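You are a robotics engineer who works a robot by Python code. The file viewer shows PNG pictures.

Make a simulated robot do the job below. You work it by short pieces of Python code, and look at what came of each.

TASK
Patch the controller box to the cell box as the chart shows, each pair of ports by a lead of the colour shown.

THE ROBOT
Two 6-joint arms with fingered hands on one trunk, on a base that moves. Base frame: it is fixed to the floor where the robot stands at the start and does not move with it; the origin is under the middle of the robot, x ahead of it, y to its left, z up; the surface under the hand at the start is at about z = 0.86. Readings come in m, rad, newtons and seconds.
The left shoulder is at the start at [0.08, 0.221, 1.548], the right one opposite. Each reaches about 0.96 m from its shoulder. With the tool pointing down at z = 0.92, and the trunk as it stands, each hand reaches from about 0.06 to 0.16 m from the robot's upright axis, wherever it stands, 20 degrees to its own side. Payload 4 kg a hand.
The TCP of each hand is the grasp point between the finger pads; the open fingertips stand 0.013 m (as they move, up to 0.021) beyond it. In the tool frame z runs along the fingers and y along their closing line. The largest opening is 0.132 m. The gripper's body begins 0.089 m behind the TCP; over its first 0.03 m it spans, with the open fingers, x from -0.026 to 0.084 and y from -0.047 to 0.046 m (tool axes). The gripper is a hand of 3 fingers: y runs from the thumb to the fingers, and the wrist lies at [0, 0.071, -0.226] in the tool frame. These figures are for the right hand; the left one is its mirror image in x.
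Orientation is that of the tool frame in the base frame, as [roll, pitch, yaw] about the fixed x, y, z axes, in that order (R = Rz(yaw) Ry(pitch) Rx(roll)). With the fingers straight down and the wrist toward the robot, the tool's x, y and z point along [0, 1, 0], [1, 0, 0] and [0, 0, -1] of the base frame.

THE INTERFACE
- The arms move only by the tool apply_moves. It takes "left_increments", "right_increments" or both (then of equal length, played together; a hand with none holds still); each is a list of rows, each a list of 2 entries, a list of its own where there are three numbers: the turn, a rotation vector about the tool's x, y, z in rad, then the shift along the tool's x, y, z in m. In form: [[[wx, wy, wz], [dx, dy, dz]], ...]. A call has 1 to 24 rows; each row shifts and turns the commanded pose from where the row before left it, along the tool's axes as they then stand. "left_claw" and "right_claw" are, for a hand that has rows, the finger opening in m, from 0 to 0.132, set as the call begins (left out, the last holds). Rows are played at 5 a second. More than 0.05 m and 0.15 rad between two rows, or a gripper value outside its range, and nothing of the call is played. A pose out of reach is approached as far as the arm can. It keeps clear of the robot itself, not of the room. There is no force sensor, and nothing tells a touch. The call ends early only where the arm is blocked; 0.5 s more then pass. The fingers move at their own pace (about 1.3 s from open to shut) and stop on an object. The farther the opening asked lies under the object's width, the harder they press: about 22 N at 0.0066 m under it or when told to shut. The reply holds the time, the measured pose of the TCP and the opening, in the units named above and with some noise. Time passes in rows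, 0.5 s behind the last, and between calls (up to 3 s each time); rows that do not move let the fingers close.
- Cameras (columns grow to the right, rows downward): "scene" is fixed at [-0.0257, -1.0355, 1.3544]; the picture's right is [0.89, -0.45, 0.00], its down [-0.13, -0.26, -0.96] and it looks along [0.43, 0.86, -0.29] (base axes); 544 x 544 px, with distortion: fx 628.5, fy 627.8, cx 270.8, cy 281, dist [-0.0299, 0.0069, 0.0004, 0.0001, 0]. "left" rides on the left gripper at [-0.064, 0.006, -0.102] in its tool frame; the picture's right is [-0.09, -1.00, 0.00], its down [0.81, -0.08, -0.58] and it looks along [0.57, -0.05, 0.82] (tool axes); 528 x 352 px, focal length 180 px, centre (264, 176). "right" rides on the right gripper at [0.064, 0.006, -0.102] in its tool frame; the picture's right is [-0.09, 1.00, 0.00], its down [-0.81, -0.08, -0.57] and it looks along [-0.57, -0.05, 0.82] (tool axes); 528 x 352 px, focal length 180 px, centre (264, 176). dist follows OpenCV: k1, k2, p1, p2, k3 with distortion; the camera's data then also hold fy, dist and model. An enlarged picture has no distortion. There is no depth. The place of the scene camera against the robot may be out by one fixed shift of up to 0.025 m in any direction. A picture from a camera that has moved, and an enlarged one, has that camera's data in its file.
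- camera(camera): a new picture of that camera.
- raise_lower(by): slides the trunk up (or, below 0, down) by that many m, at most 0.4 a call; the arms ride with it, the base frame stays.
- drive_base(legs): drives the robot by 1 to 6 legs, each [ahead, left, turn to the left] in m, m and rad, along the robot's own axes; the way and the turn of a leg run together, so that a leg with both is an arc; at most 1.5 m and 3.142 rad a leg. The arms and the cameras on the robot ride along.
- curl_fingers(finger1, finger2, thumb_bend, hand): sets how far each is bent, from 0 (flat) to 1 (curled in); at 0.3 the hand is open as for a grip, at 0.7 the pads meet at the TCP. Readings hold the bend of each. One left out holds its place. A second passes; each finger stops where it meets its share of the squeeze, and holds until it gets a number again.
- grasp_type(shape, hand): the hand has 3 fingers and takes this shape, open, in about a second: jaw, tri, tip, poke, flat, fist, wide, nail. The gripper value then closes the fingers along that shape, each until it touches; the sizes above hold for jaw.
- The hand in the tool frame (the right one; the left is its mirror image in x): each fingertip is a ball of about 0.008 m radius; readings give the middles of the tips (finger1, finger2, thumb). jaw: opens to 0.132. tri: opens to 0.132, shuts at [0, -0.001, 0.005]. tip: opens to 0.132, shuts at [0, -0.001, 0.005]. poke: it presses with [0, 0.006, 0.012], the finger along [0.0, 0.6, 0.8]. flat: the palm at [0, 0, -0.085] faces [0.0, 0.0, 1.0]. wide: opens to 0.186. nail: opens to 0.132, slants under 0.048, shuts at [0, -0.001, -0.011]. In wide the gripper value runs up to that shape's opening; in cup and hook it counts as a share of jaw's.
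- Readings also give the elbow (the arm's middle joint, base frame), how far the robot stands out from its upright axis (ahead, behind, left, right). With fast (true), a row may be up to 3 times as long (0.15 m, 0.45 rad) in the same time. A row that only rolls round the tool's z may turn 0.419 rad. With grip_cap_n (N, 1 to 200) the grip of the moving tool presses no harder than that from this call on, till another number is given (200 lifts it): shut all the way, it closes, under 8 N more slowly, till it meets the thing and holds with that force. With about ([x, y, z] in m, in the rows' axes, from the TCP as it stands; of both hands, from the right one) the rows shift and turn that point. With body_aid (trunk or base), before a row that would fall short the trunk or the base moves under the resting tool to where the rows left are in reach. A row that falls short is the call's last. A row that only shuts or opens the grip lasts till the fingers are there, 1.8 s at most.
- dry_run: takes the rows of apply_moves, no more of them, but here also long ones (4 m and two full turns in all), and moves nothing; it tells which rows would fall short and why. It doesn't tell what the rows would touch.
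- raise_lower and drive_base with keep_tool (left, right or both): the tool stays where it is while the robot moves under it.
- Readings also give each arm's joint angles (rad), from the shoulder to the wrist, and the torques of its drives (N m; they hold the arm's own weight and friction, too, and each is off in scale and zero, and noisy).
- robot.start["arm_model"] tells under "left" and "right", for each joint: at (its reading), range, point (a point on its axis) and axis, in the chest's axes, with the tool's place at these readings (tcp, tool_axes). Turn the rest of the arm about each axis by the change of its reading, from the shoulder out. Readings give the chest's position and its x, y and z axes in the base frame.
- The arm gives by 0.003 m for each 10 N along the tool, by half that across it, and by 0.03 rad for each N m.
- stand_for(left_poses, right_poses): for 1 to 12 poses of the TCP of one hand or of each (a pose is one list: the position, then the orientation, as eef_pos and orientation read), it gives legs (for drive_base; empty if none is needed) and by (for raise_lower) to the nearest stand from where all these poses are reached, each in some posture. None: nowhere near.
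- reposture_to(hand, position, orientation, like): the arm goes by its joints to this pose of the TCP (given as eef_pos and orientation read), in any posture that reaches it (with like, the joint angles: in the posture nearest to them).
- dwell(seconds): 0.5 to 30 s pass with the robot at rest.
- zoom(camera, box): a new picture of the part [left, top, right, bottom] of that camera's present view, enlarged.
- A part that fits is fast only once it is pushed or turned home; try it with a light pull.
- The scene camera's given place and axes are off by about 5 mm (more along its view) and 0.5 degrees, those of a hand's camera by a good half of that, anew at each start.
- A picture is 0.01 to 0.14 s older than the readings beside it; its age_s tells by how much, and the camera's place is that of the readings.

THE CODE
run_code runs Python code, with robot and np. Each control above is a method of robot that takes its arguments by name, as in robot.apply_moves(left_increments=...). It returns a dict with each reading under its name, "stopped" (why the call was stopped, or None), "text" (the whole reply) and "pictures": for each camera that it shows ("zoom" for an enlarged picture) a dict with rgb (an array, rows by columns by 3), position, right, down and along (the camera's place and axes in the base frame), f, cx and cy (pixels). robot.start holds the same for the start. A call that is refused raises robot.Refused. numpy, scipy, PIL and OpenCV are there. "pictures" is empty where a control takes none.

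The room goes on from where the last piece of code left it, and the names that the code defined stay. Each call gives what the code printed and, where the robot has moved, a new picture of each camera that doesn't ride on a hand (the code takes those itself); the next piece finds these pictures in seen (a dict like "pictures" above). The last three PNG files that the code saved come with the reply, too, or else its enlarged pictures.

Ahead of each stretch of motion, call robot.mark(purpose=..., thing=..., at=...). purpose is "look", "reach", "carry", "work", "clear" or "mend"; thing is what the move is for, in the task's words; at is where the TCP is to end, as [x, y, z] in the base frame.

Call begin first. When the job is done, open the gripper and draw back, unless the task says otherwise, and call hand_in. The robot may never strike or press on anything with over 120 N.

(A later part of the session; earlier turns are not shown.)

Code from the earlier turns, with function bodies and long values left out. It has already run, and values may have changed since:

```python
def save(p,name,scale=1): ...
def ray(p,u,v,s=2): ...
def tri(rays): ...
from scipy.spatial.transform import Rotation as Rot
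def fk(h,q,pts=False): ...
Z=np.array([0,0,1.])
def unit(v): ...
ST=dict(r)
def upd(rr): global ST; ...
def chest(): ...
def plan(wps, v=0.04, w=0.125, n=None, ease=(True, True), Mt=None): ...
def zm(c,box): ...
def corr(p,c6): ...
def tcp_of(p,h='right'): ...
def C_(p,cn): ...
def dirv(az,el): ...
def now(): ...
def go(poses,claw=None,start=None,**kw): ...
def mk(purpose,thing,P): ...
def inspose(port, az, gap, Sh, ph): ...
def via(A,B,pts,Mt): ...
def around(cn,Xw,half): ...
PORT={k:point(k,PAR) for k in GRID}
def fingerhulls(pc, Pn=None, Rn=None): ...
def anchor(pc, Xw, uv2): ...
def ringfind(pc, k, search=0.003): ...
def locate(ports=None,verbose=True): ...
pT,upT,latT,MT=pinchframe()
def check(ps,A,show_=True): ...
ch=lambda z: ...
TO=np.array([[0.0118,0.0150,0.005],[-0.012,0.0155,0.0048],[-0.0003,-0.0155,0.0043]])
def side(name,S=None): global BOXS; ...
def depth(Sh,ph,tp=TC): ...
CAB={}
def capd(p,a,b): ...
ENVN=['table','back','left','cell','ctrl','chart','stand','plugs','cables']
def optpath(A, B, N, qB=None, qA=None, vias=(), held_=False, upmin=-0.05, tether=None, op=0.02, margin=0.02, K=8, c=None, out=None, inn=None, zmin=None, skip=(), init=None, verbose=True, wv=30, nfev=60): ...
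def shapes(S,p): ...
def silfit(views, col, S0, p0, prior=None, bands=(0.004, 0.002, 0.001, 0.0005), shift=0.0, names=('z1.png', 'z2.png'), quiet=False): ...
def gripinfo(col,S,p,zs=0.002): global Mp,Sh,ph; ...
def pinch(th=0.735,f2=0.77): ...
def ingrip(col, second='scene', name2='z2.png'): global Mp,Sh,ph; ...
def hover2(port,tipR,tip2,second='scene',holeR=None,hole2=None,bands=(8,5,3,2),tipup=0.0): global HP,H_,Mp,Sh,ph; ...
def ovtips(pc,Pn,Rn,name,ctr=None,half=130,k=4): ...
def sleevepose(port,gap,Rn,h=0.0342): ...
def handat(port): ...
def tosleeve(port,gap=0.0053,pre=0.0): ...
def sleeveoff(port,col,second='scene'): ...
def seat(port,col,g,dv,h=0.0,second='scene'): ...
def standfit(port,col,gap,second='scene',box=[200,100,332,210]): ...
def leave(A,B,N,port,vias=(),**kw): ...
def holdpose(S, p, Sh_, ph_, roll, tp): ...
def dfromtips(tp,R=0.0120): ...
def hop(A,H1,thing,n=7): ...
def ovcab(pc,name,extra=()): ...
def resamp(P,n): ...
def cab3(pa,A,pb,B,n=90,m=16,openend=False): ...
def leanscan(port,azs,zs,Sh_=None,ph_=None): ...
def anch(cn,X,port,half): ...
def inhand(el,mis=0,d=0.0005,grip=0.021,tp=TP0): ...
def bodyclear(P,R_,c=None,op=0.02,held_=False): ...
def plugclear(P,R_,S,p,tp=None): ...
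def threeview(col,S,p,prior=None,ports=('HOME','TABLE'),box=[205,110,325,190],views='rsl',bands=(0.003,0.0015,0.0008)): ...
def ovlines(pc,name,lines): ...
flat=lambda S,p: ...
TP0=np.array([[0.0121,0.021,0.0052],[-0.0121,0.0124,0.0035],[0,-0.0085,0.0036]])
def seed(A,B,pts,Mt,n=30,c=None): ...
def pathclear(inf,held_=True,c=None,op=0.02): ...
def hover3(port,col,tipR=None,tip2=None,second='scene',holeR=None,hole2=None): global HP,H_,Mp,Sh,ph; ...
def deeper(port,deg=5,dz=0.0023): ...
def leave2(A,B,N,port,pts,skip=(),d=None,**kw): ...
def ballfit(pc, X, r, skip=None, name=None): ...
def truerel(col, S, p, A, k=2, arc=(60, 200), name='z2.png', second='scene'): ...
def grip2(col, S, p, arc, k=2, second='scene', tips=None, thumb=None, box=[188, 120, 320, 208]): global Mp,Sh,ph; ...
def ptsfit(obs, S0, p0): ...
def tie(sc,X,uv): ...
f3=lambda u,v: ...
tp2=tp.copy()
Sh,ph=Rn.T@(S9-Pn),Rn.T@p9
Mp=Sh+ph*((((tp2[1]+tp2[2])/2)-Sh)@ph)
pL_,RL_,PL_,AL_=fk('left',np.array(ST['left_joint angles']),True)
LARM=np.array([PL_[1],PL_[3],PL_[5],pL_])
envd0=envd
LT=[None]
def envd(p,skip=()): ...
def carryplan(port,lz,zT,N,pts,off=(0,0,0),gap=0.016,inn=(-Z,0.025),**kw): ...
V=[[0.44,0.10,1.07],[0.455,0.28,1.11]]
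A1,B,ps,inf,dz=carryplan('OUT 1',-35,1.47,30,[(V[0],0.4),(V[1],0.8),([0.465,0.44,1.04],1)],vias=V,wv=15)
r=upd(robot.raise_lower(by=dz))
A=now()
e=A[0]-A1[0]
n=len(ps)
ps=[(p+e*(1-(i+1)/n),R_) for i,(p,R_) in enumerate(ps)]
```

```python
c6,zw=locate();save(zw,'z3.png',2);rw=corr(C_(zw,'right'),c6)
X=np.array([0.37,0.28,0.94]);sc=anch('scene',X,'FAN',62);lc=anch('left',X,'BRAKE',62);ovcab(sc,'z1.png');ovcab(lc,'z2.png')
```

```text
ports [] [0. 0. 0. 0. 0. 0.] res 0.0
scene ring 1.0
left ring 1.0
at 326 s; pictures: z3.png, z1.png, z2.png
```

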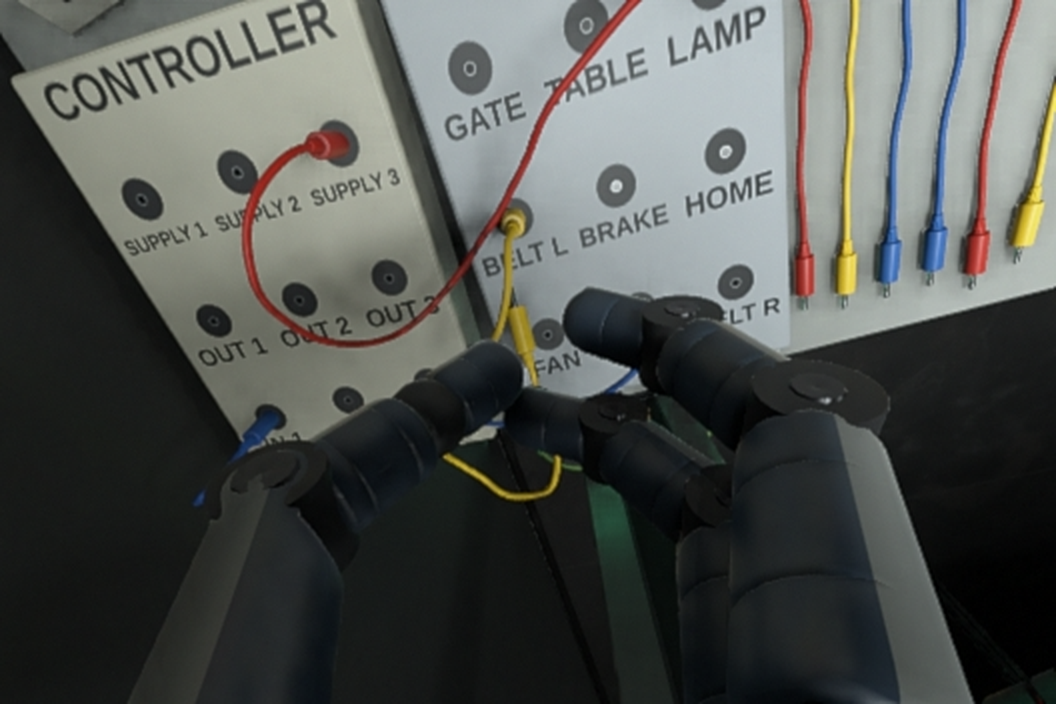

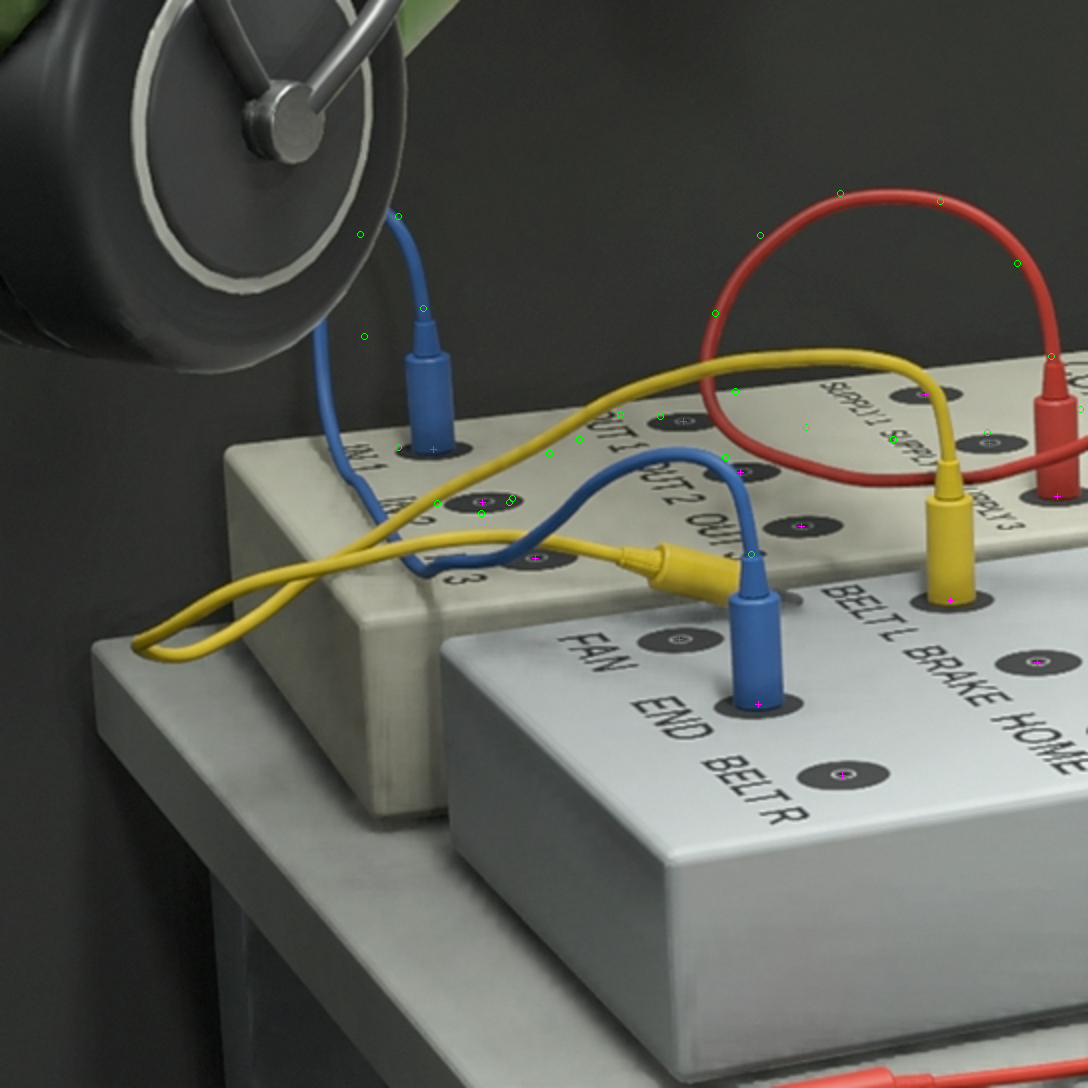

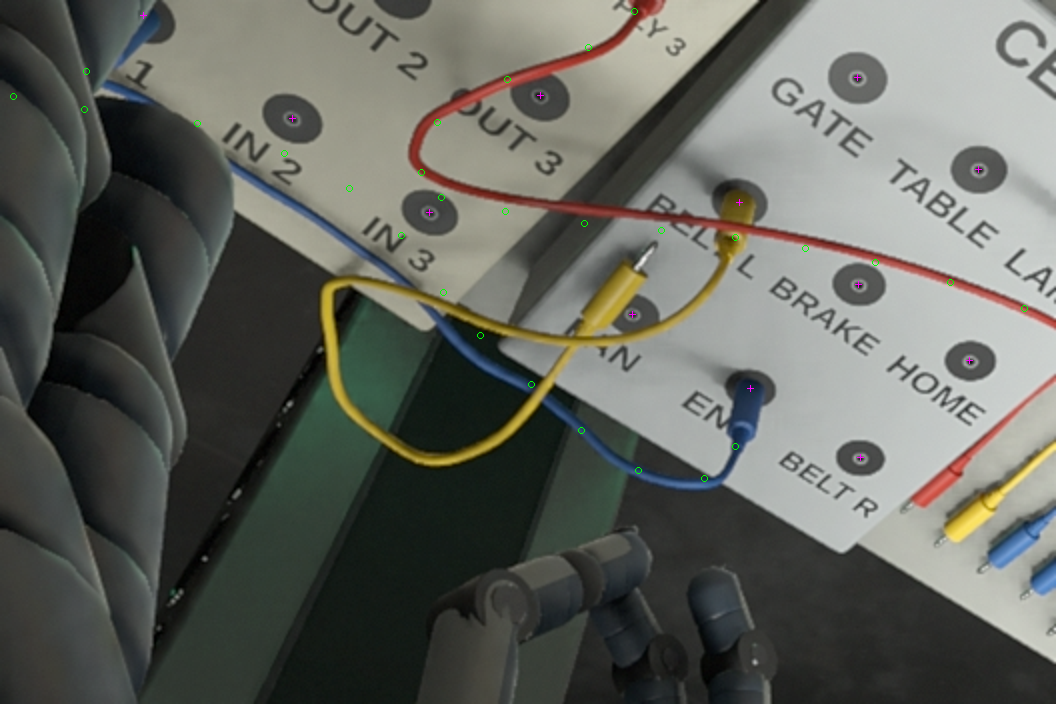

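```python
yA=cab3(sc,[(948,462),(942,410),(915,372),(860,357),(790,357),(720,365),(650,385),(580,420),(500,463),(420,510),(350,553),(290,593),(230,635),(180,655),(140,647)],lc,[(732,248),(715,285),(680,318),(630,338),(570,341),(510,326),(450,305),(400,289),(350,280),(329,290),(328,330),(335,380),(355,420)],m=14)
yB=cab3(sc,[(622,555),(570,545),(500,537),(430,545),(360,560),(290,573),(230,592),(180,618),(140,645)],lc,[(583,333),(555,380),(520,420),(480,450),(435,461),(395,447),(355,420)],m=8)
bl=cab3(sc,[(752,555),(745,500),(720,463),(675,453),(625,470),(575,505),(535,540),(495,558),(450,565),(425,570),(400,543),(375,510),(345,470),(325,420)],lc,[(742,440),(730,475),(700,486),(650,477),(610,452),(575,420),(535,392),(495,372),(460,345),(435,310),(400,283),(350,245),(290,205),(235,168)],m=12,openend=True)
rd=cab3(sc,[(1088,445),(1030,466),(960,478),(890,481),(820,470),(760,450),(720,420),(707,375),(718,315),(750,260),(810,212),(885,196),(960,207),(1015,245),(1045,305),(1054,365)][::-1],lc,[(870,257),(800,240),(730,224),(650,214),(570,207),(500,198),(445,185),(417,165),(420,130),(460,100),(520,75),(585,52),(620,35),(640,12)][::-1],m=12,openend=False)
print(np.round(yA,3).tolist());print(np.round(yB,3).tolist());print(np.round(bl,3).tolist());print(np.round(rd,3).tolist())
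z_=zm('right',[225,125,305,205]);rc=C_(z_,'right');f_=ringfind(rc,'FAN',0.006);rc=anchor(rc,PORT['FAN'],f_[0]);Pn,Rn=tcp_of(z_)
T_,_=tri([ray(sc,801,601),ray(lc,654,243)]);E_,_=tri([ray(sc,622,555),ray(lc,583,333)]);p0=unit(T_-E_);print(T_,E_,np.linalg.norm(T_-E_))
sc=anch('scene',T_-p0*0.025,'FAN',45.5);lc=anch('left',T_-p0*0.025,'BRAKE',44)
Sg,pg=silfit([(rc,fingerhulls(rc,Pn,Rn)),(sc,[]),(lc,[])],'yellow',T_-p0*0.0141,p0,prior=lambda S,p:np.r_[(S+p*0.0141-T_)/0.001,(S-p*0.038-E_)/0.001],bands=(0.002,0.001,0.0006),shift=0.001,names=('z1.png','z2.png','z3.png'))
```

```text
miss 0.6 mm, length 0.285
miss 0.4 mm, length 0.143
miss 0.4 mm, length 0.251
miss 1.0 mm, length 0.297
[[0.47, 0.254, 0.957], [0.463, 0.255, 0.977], [0.445, 0.263, 0.984], [0.426, 0.275, 0.983], [0.411, 0.29, 0.977], [0.398, 0.305, 0.968], [0.384, 0.318, 0.958], [0.37, 0.33, 0.947], [0.354, 0.341, 0.936], [0.337, 0.349, 0.924], [0.318, 0.35, 0.914], [0.299, 0.342, 0.908], [0.281, 0.33, 0.91], [0.272, 0.312, 0.918]]
[[0.386, 0.268, 0.938], [0.367, 0.265, 0.945], [0.347, 0.265, 0.948], [0.327, 0.267, 0.947], [0.307, 0.271, 0.945], [0.29, 0.28, 0.939], [0.277, 0.292, 0.929], [0.271, 0.308, 0.919]]
[[0.396, 0.194, 0.957], [0.391, 0.2, 0.977], [0.378, 0.218, 0.976], [0.368, 0.235, 0.965], [0.361, 0.252, 0.952], [0.354, 0.271, 0.942], [0.347, 0.292, 0.934], [0.349, 0.313, 0.928], [0.351, 0.335, 0.924], [0.353, 0.358, 0.922], [0.355, 0.381, 0.922], [0.357, 0.404, 0.922]]
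[[0.532, 0.333, 0.959], [0.527, 0.341, 0.984], [0.51, 0.355, 0.999], [0.485, 0.365, 1.0], [0.461, 0.362, 0.991], [0.443, 0.352, 0.973], [0.435, 0.333, 0.956], [0.443, 0.309, 0.948], [0.457, 0.287, 0.945], [0.473, 0.265, 0.948], [0.49, 0.245, 0.955], [0.497, 0.223, 0.964]]
[0.4329 0.2667 0.9198] [0.3875 0.2679 0.9373] 0.04862824015985965
scene ring 1.0
left ring 1.0
S [0.4211 0.2672 0.924 ] az -0.7 tilt -21.0 misfit [0.143, 0.278, 0.159] shift [-3.9 -1.5 -0.4  1.2] bleed [ 0.2 -0.7  0.1]
at 326 s; pictures: z1.png, z2.png, z3.png
```

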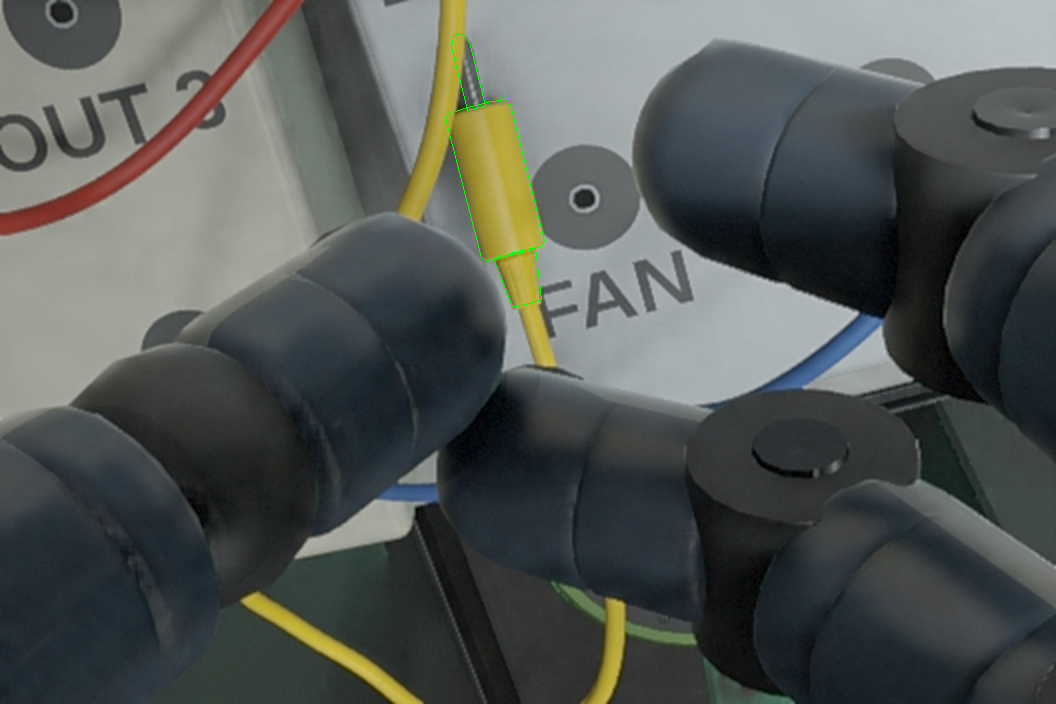

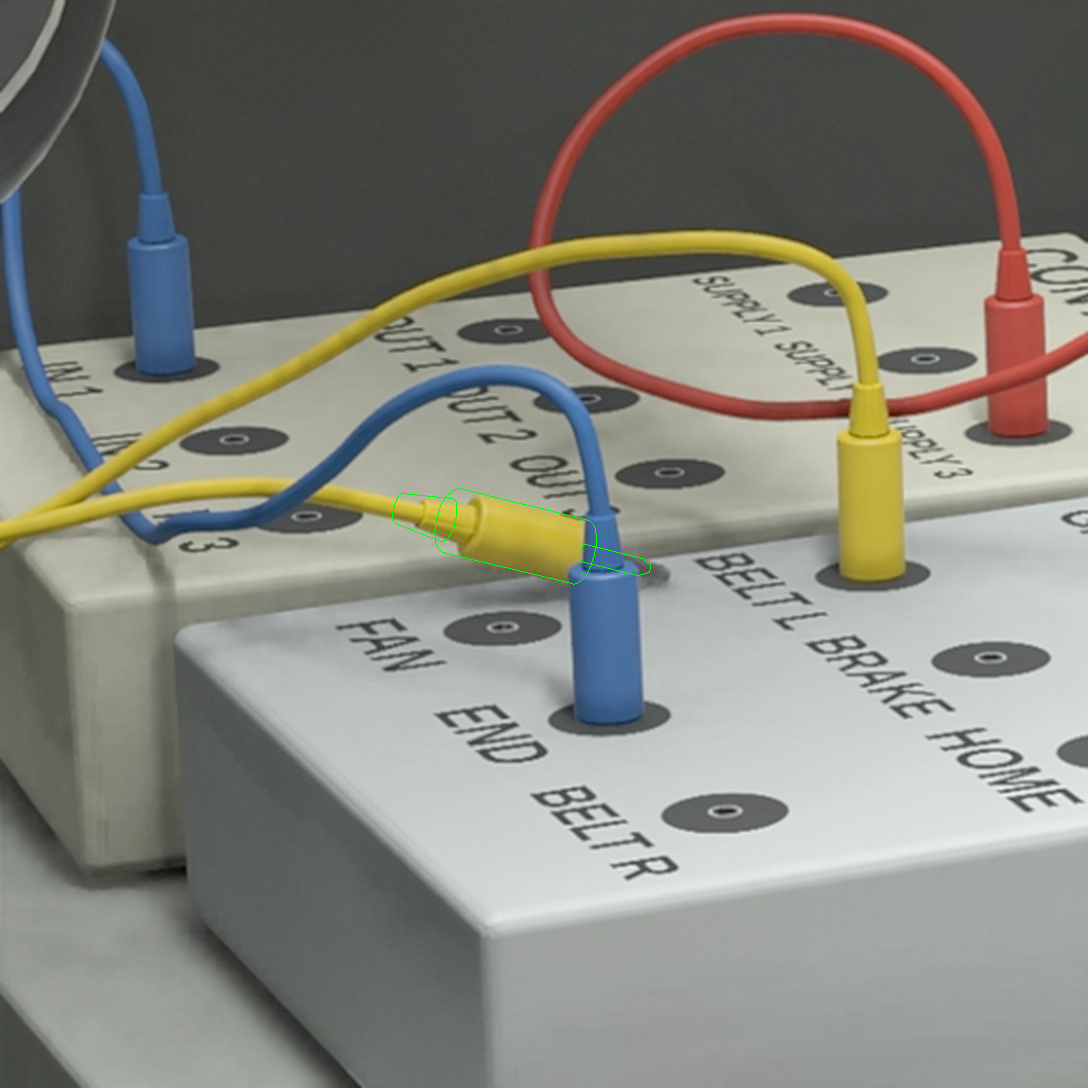

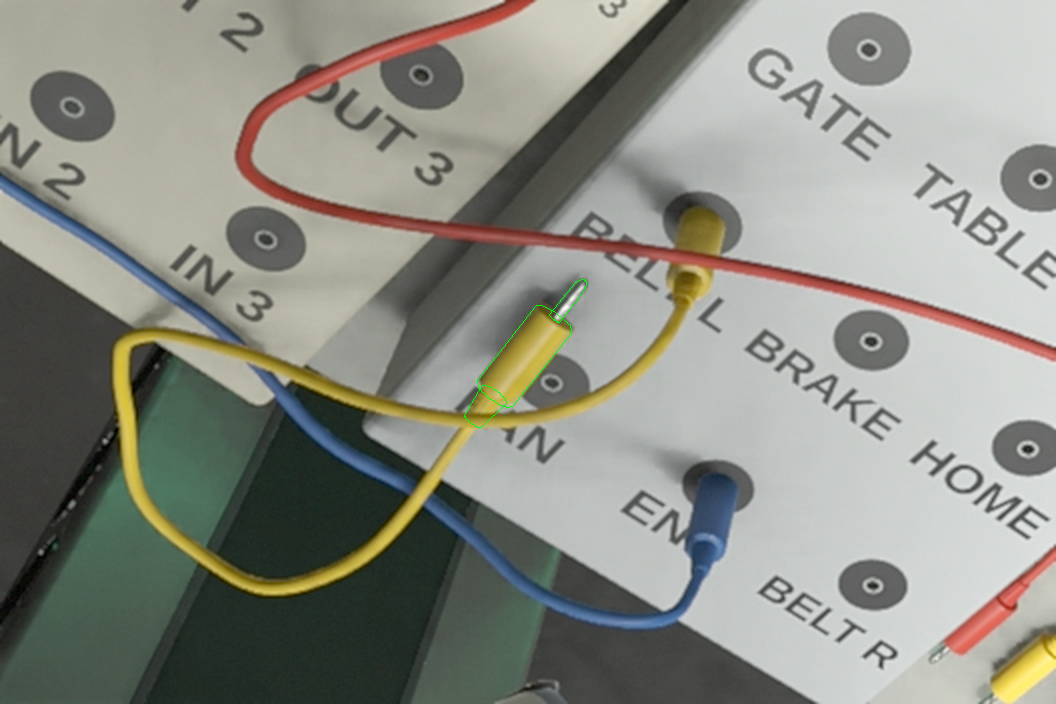

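```python
CAB['red8']=np.vstack([[[0.544,0.136,0.957],[0.547,0.145,0.98],[0.545,0.171,0.988],[0.533,0.197,0.982],[0.514,0.222,0.97]],rd[-2::-1]])
CAB['blue1']=np.vstack([bl,[[0.36,0.43,0.93],[0.362,0.455,0.955],[0.372,0.475,0.98],[0.386,0.47,0.985],[0.391,0.46,0.96]]]);CAB['yA']=yA
def handpts(op=0.016):
    y=0.00875+op/2;out=[]
    for x in(0.012,-0.012):
        c=np.array([(x,y,0.0048),(x,y+0.0141,-0.0077),(x,y+0.024,-0.038),(x,0.028,-0.088)]);out+=[(c[i]+(c[i+1]-c[i])*u,r_) for i,r_ in enumerate((0.0085,0.0095,0.0095)) for u in np.linspace(0,1,5)]
    c=np.array([(0,-y,0.0043),(0,-y-0.0158,-0.0102),(0,-y-0.030,-0.036),(0,-0.025,-0.09)]);out+=[(c[i]+(c[i+1]-c[i])*u,r_) for i,r_ in enumerate((0.0095,0.0105,0.011)) for u in np.linspace(0,1,5)]
    out+=[((0,-0.012,-0.118),0.03),((0,0.017,-0.118),0.03),((0.066,0.006,-0.107),0.018),((-0.045,0.02,-0.15),0.015)]
    return np.array([o[0] for o in out]),np.array([o[1] for o in out])
def cabgap(P,R_,op=0.016,cabs=None):
    c,rad=handpts(op);p=P+c@R_.T;out={}
    for k,cb in (cabs or CAB).items():
        D=np.min([capd(p,cb[i],cb[i+1]) for i in range(len(cb)-1)],0)-rad-0.002
        if D.min()<0.02: out[k]=(int(D.min()*1e3),int(D.argmin()))
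    return out
for el in(25,33,41):
    for roll in(-12,0,12):
        a,b=inhand(el,0,d=0,tp=TP0);G=holdpose(Sg,pg,a,b,roll,TP0);print(el,roll,bodyclear(*G)[:2],cabgap(*G,cabs=dict(CAB,yB=yB[2:])))
```

```text
25 -12 ([-0.98, -0.08, 0.0, 1.87, 0.01, -1.27, 1.7], 0.69) {'blue1': (0, 40), 'yA': (9, 40)}
25 0 ([-0.94, -0.15, 0.0, 1.92, 0.09, -1.08, 1.75], 0.65) {'blue1': (0, 24), 'yA': (5, 40)}
25 12 ([-0.9, -0.22, 0.0, 1.94, 0.18, -0.87, 1.78], 0.63) {'blue1': (-7, 26), 'yA': (3, 38)}
33 -12 ([-0.92, -0.03, 0.0, 1.86, 0.12, -1.4, 1.7], 0.61) {'blue1': (5, 40), 'yA': (6, 40)}
33 0 ([-0.87, -0.1, 0.0, 1.92, 0.23, -1.22, 1.72], 0.65) {'blue1': (4, 24), 'yA': (3, 40)}
33 12 ([-0.82, -0.18, 0.0, 1.95, 0.35, -1.02, 1.72], 0.61) {'blue1': (-6, 26), 'yA': (2, 38)}
41 -12 ([-0.87, 0.04, 0.0, 1.82, 0.22, -1.52, 1.72], 0.49) {'blue1': (11, 40), 'yA': (2, 40)}
41 0 ([-0.81, -0.05, 0.0, 1.9, 0.34, -1.35, 1.73], 0.66) {'blue1': (8, 26), 'yA': (1, 38)}
41 12 ([-0.74, -0.13, 0.0, 1.94, 0.48, -1.17, 1.7], 0.63) {'blue1': (-1, 26), 'yA': (1, 37)}
at 326 s; pictures: none, as the robot has not moved
```

```python
Sh,ph=inhand(33,0,d=0,tp=TP0);Mp=Sh-ph*0.021;G=holdpose(Sg,pg,Sh,ph,-6,TP0);A=now();d_=unit(G[1][:,2]-[0,0,0.25]);B=(G[0]-d_*0.013,G[1]);MB=B[0]+B[1]@MT
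ps=plan(via(A,B,[(MB-d_*0.085+[0.01,-0.005,0.02],0.75),(MB-d_*0.04,1.0)],MT),Mt=MT,n=13)
for p_ in ps: print(np.round(p_[0]+p_[1]@MT,3),cabgap(*p_,op=0.019),bodyclear(*p_)[1:])
print(check(ps,A))
```

```text
[0.444 0.254 1.103] {} (0.26, {})
[0.427 0.256 1.101] {} (0.25, {})
[0.408 0.259 1.096] {} (0.25, {})
[0.392 0.261 1.088] {} (0.26, {})
[0.38  0.263 1.078] {} (0.28, {})
[0.371 0.265 1.066] {} (0.3, {})
[0.365 0.267 1.052] {} (0.34, {})
[0.362 0.268 1.038] {} (0.38, {})
[0.364 0.27  1.021] {} (0.42, {})
[0.369 0.271 0.995] {} (0.48, {'cables': 27})
[0.377 0.271 0.968] {'blue1': (13, 15), 'yA': (15, 30)} (0.55, {'cell': 38, 'ctrl': 39, 'plugs': 39, 'cables': 12})
[0.388 0.27  0.949] {'blue1': (9, 22), 'yA': (8, 35)} (0.61, {'cell': 19, 'ctrl': 19, 'plugs': 30, 'cables': 8})
[0.394 0.269 0.94 ] {'blue1': (8, 23), 'yA': (6, 37)} (0.64, {'cell': 10, 'ctrl': 11, 'plugs': 29, 'cables': 8})
right 13 rows; far: [] min margin 0.25 max step 0.10 end q [-0.91 -0.07  0.    1.93  0.16 -1.34  1.74]
right clear {'table': (0.07, 12, 2), 'back': (0.381, 0, 8), 'left': (0.18, 10, 8), 'cell': (0.01, 12, 2), 'ctrl': (0.011, 12, 2), 'chart': (0.265, 12, 0)}
every row is in reach
True
at 326 s; pictures: scene, 1339_zoom.png
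```

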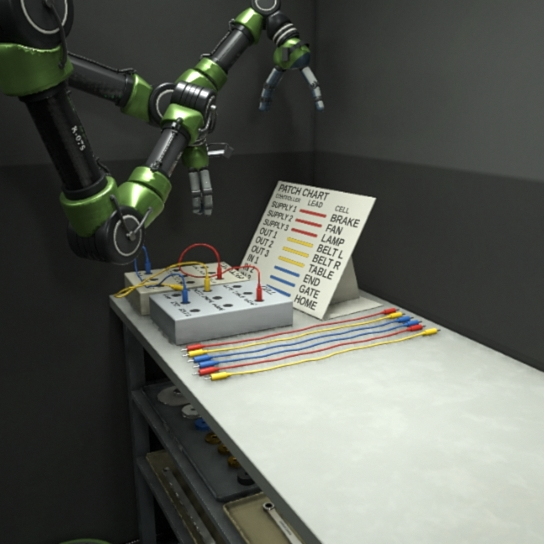

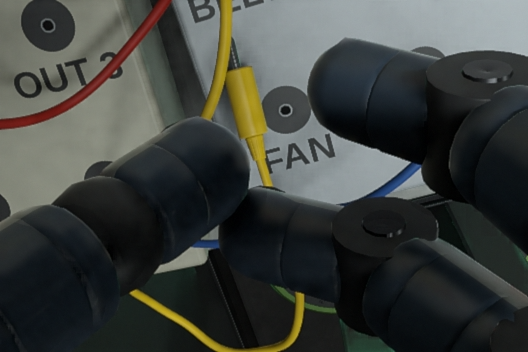

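```python
mk('mend','yellow lead, pick up the dropped plug',G[0]);go(ps,start=A,claw=0.019,grip_cap_n=14);print(ST['right_fingertips'])
prop=lambda S,p:[((S+p*0.0125)[2]-0.9182-0.0017)/0.0005]
S2,p2,A=threeview('yellow',Sg,pg,prior=prop,ports=('FAN','BRAKE'),views='rl',box=[200,100,330,187]);zA=side('z3.png',Sg+[-0.02,0,0.01])
```

```text
t 328.8 err [-1.0501 -1.2459  1.6264] mm [ 0.0006 -0.0013  0.0085] w 0.0195 cz 1.4699
[[0.0123, 0.0181, 0.0051], [-0.0121, 0.0178, 0.0051], [0.0002, -0.0193, 0.0038]]
left ring 1.0
S [0.421  0.2668 0.9247] az -1.0 tilt -21.5 misfit [0.078, 0.155] shift [-0.5  0.7] bleed [0.1 0.2]
d,grip,angle [ 5.1 31.  32.4] closed [ 6.3 31.  32.4] gaps [4.2, 7.9]
at 329 s; pictures: scene, z1.png, z2.png, z3.png
```

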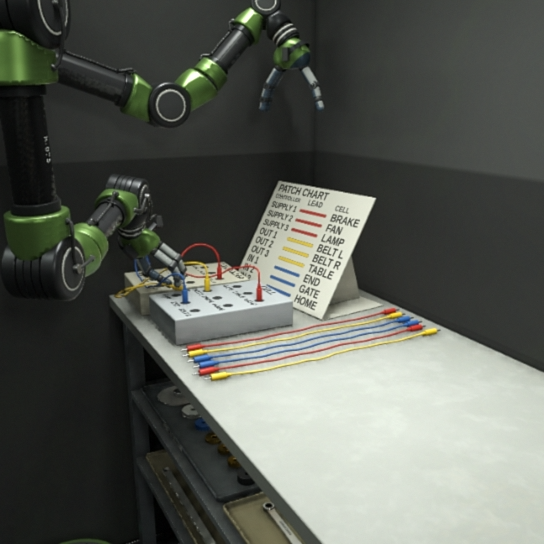

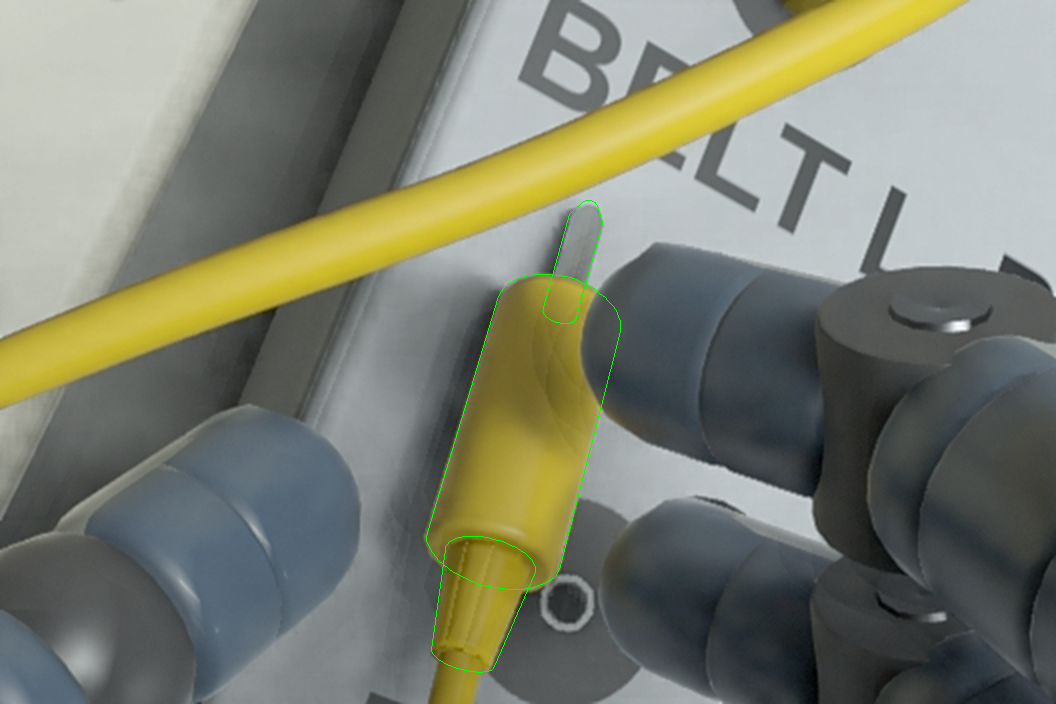

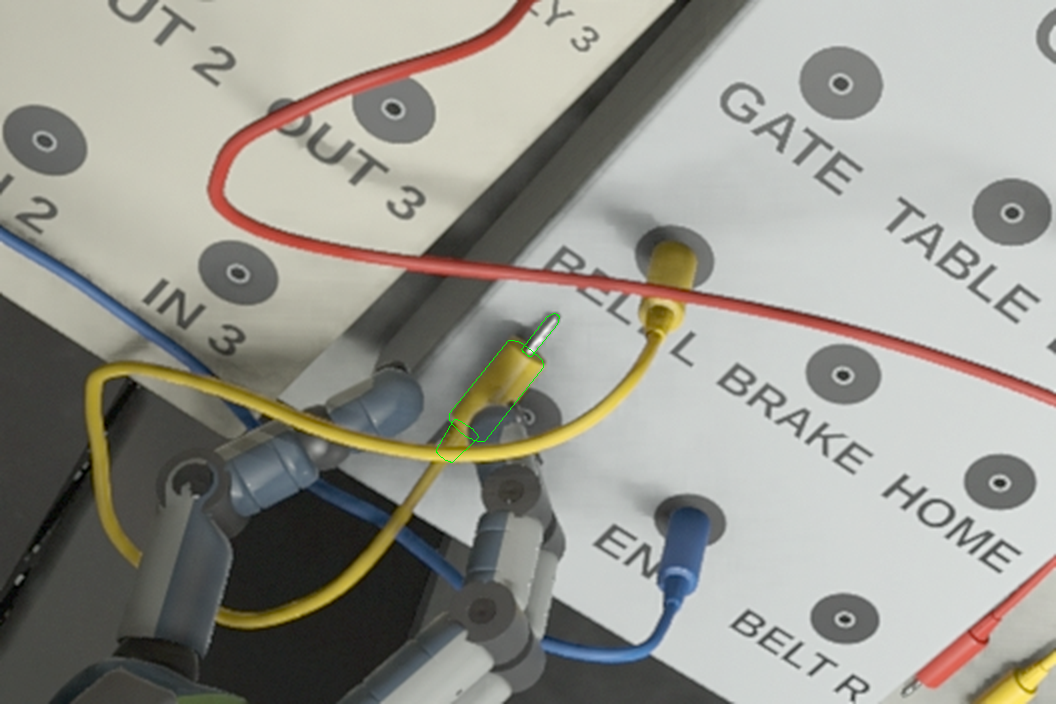

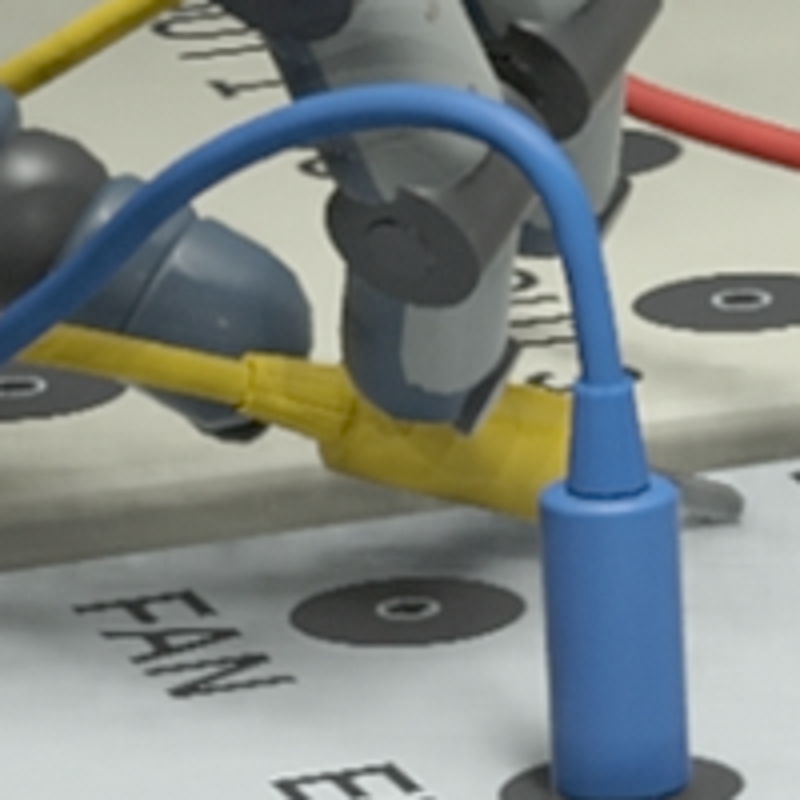

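```python
G=holdpose(S2,p2,Sh,ph,-6,TP0);go(plan([A,G],Mt=MT,n=3),start=A)
S3,p3,A=threeview('yellow',S2,p2,prior=prop,ports=('FAN','BRAKE'),views='rl',box=[200,100,330,187]);zA=side('z3.png')
```

```text
t 330.0 err [ 0.3059 -1.0666  2.169 ] mm [ 0.0048 -0.0008  0.0008] w 0.0197 cz 1.469
left ring 1.0
S [0.4203 0.267  0.9255] az -2.3 tilt -25.8 misfit [0.103, 0.159] shift [ 0.4 -0.5] bleed [ 0.5 -0. ]
d,grip,angle [-3.4 19.6 28.7] closed [-2.4 19.7 28.7] gaps [2.5, 8.0]
at 330 s; pictures: scene, z1.png, z2.png, z3.png
```

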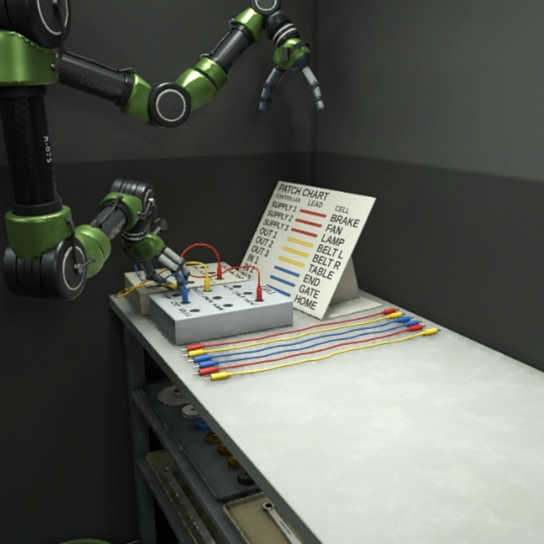

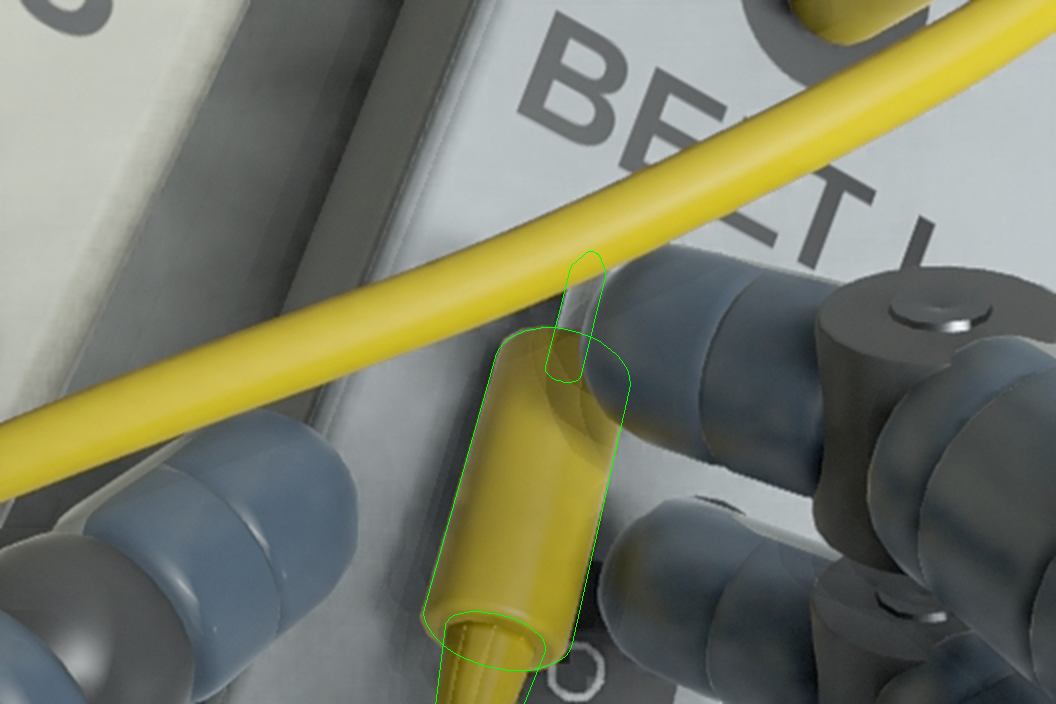

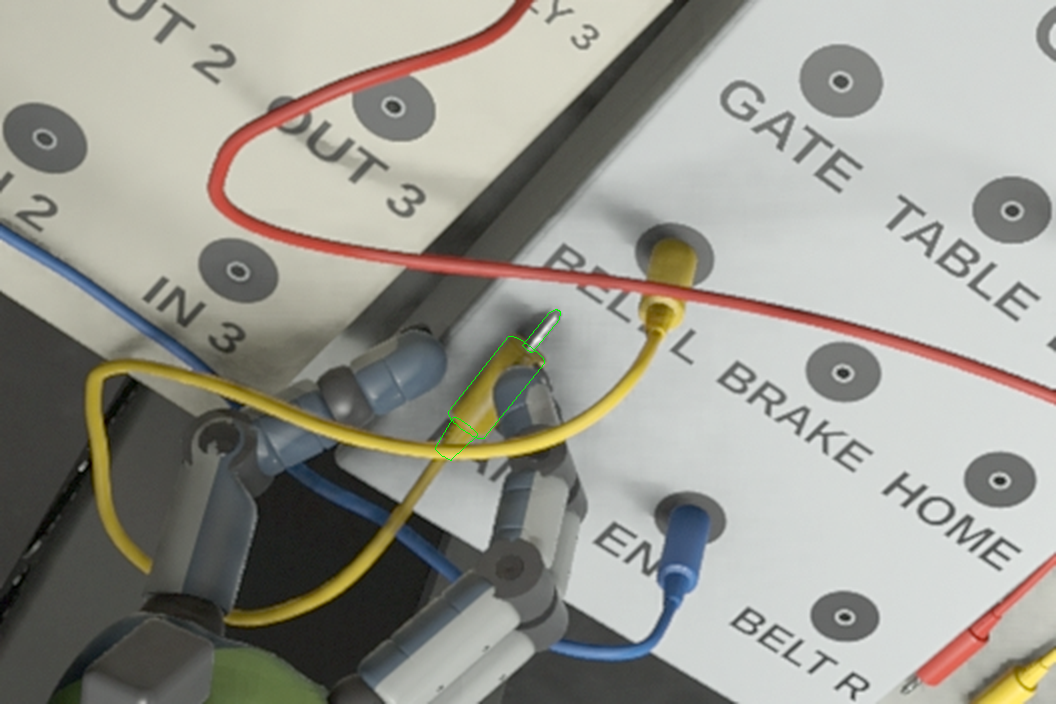

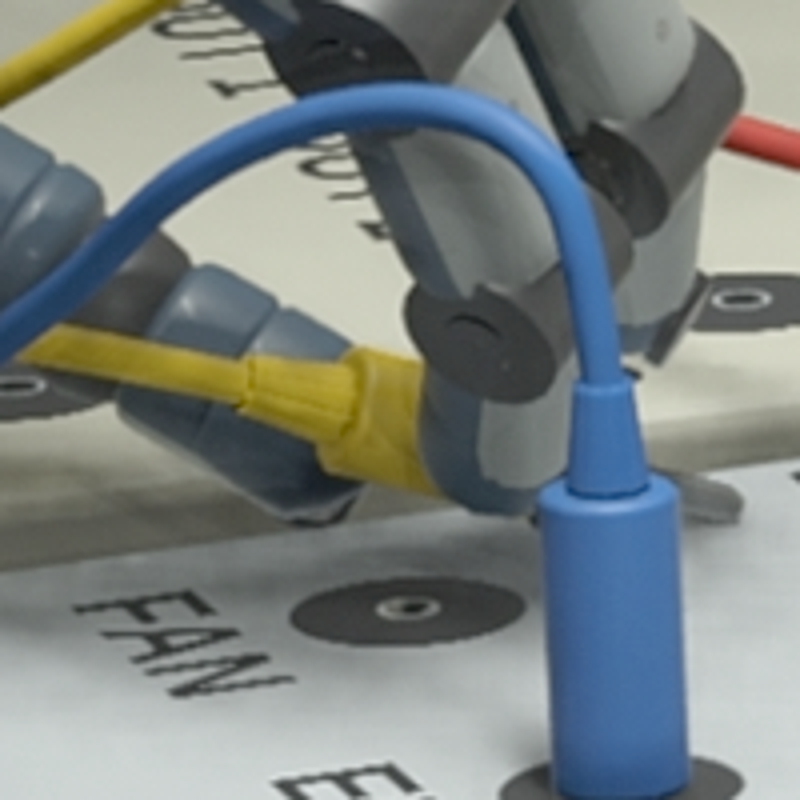

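```python
print(np.round(depth(A[1].T@(S2-A[0]),A[1].T@p2,TP0),1));pinch(th=0.72);robot.camera(camera='scene')
S4,p4,A=threeview('yellow',S2,p2,prior=lambda S,p:np.r_[prop(S,p),(p[2]-p2[2])/0.02],ports=('FAN','BRAKE'),views='rl',box=[205,110,325,190]);zA=side('z3.png');tp=np.array(ST['right_fingertips']);print(tp.tolist(),'tip distance %.1f'%(np.linalg.norm(tp[1]-tp[2])*1e3))
```

```text
[-0.3 20.7 33.1]
t 331.4 [0.62, 0.78, 0.69]
left ring 1.0
S [0.4234 0.2727 0.9245] az -14.6 tilt -21.5 misfit [0.142, 0.251] shift [0. 0.] bleed [3.5 0.5]
d,grip,angle [-6.3 31.2 33.7] closed [-2.8 23.4 33.7] gaps [-2.4, -2.7]
[[0.0123, 0.0211, 0.0057], [-0.0126, -0.0048, -0.0054], [-0.0001, -0.0149, 0.0065]] tip distance 20.0
at 332 s; pictures: scene, z1.png, z2.png, z3.png
```

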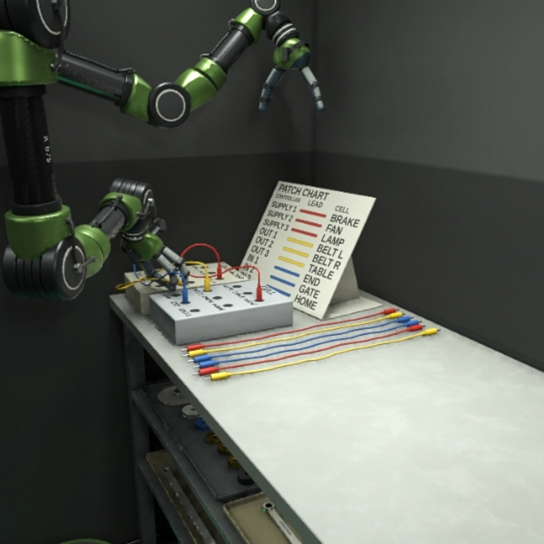

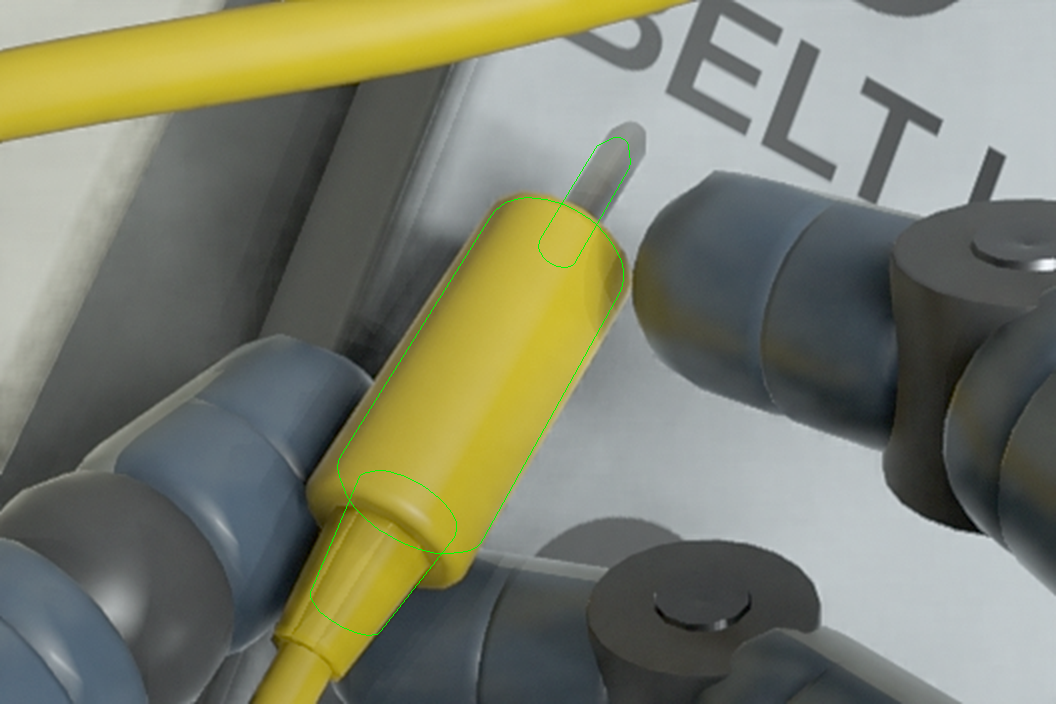

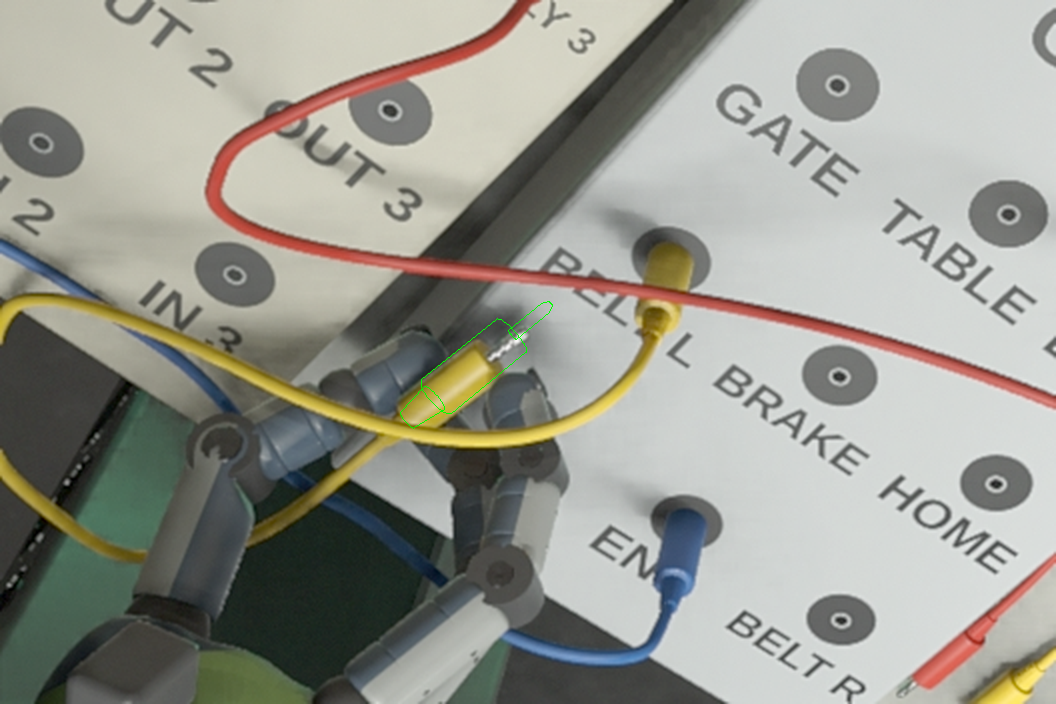

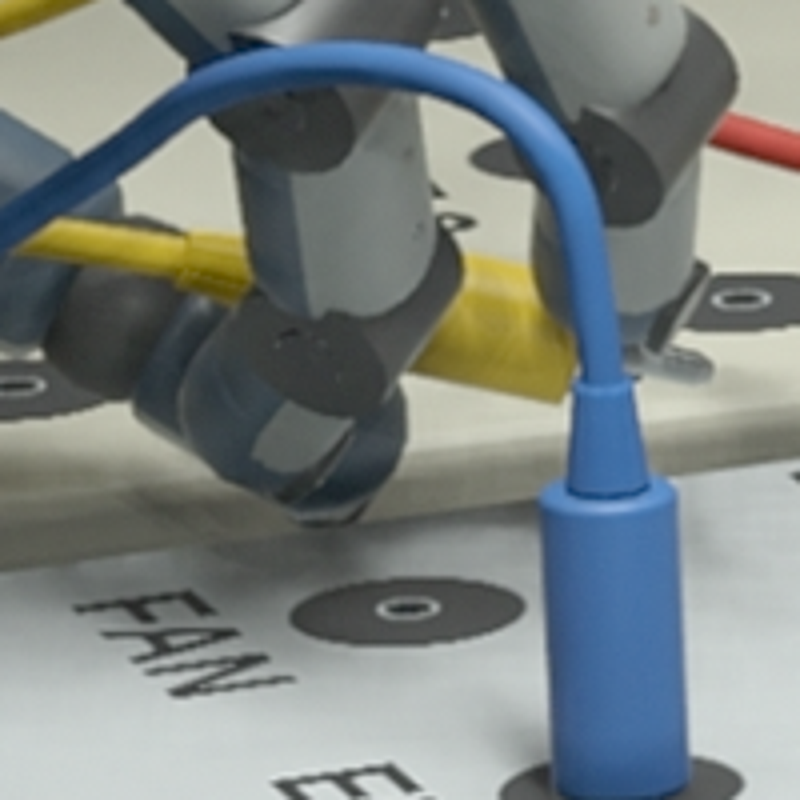

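```python
Pn,Rn=A;ax=dirv(np.radians(-1),np.radians(-21));Mw=Pn+Rn@MT;r_=Rot.from_rotvec(ax*np.radians(9)).as_matrix();B=(Mw+r_@(Pn-Mw)+[0,0,0.0005],r_@Rn)
print(((B[0]+TO@B[1].T)-(Pn+TO@Rn.T))*1e3,cabgap(*B,op=0.02))
mk('mend','yellow lead, let the plug settle between the fingers',B[0]);go(plan([A,B],Mt=MT,n=3),start=A,claw=0.021,grip_cap_n=14);print(ST['right_fingertips'])
robot.camera(camera='scene');zA=side('z3.png');S3,p3,A=threeview('yellow',S2,p2,prior=prop,ports=('FAN','BRAKE'),views='rl',box=[200,100,330,187],bands=(0.008,0.004,0.0015,0.0008));zA=side('z3.png')
```

```text
[[-0.2142 -3.2973  0.0919]
 [-0.8815 -0.6742 -1.7655]
 [ 0.9893  0.0651  3.0737]] {'blue1': (2, 24), 'yA': (0, 38)}
t 332.7 err [ 0.9584 -3.1414  2.7889] mm [-0.0067 -0.0088  0.0022] w 0.0216 cz 1.4693
[[0.012, 0.0189, 0.0062], [-0.0117, 0.0178, 0.0058], [-0.0007, -0.0204, 0.0034]]
left ring 1.0
S [0.4159 0.267  0.9231] az -17.2 tilt -14.1 misfit [0.091, 0.276] shift [-2.1  1.9] bleed [0.8 1. ]
d,grip,angle [ 3.  16.2 42.9] closed [ 5.3 15.2 42.9] gaps [6.4, 0.6]
at 333 s; pictures: scene, z1.png, z2.png, z3.png
```

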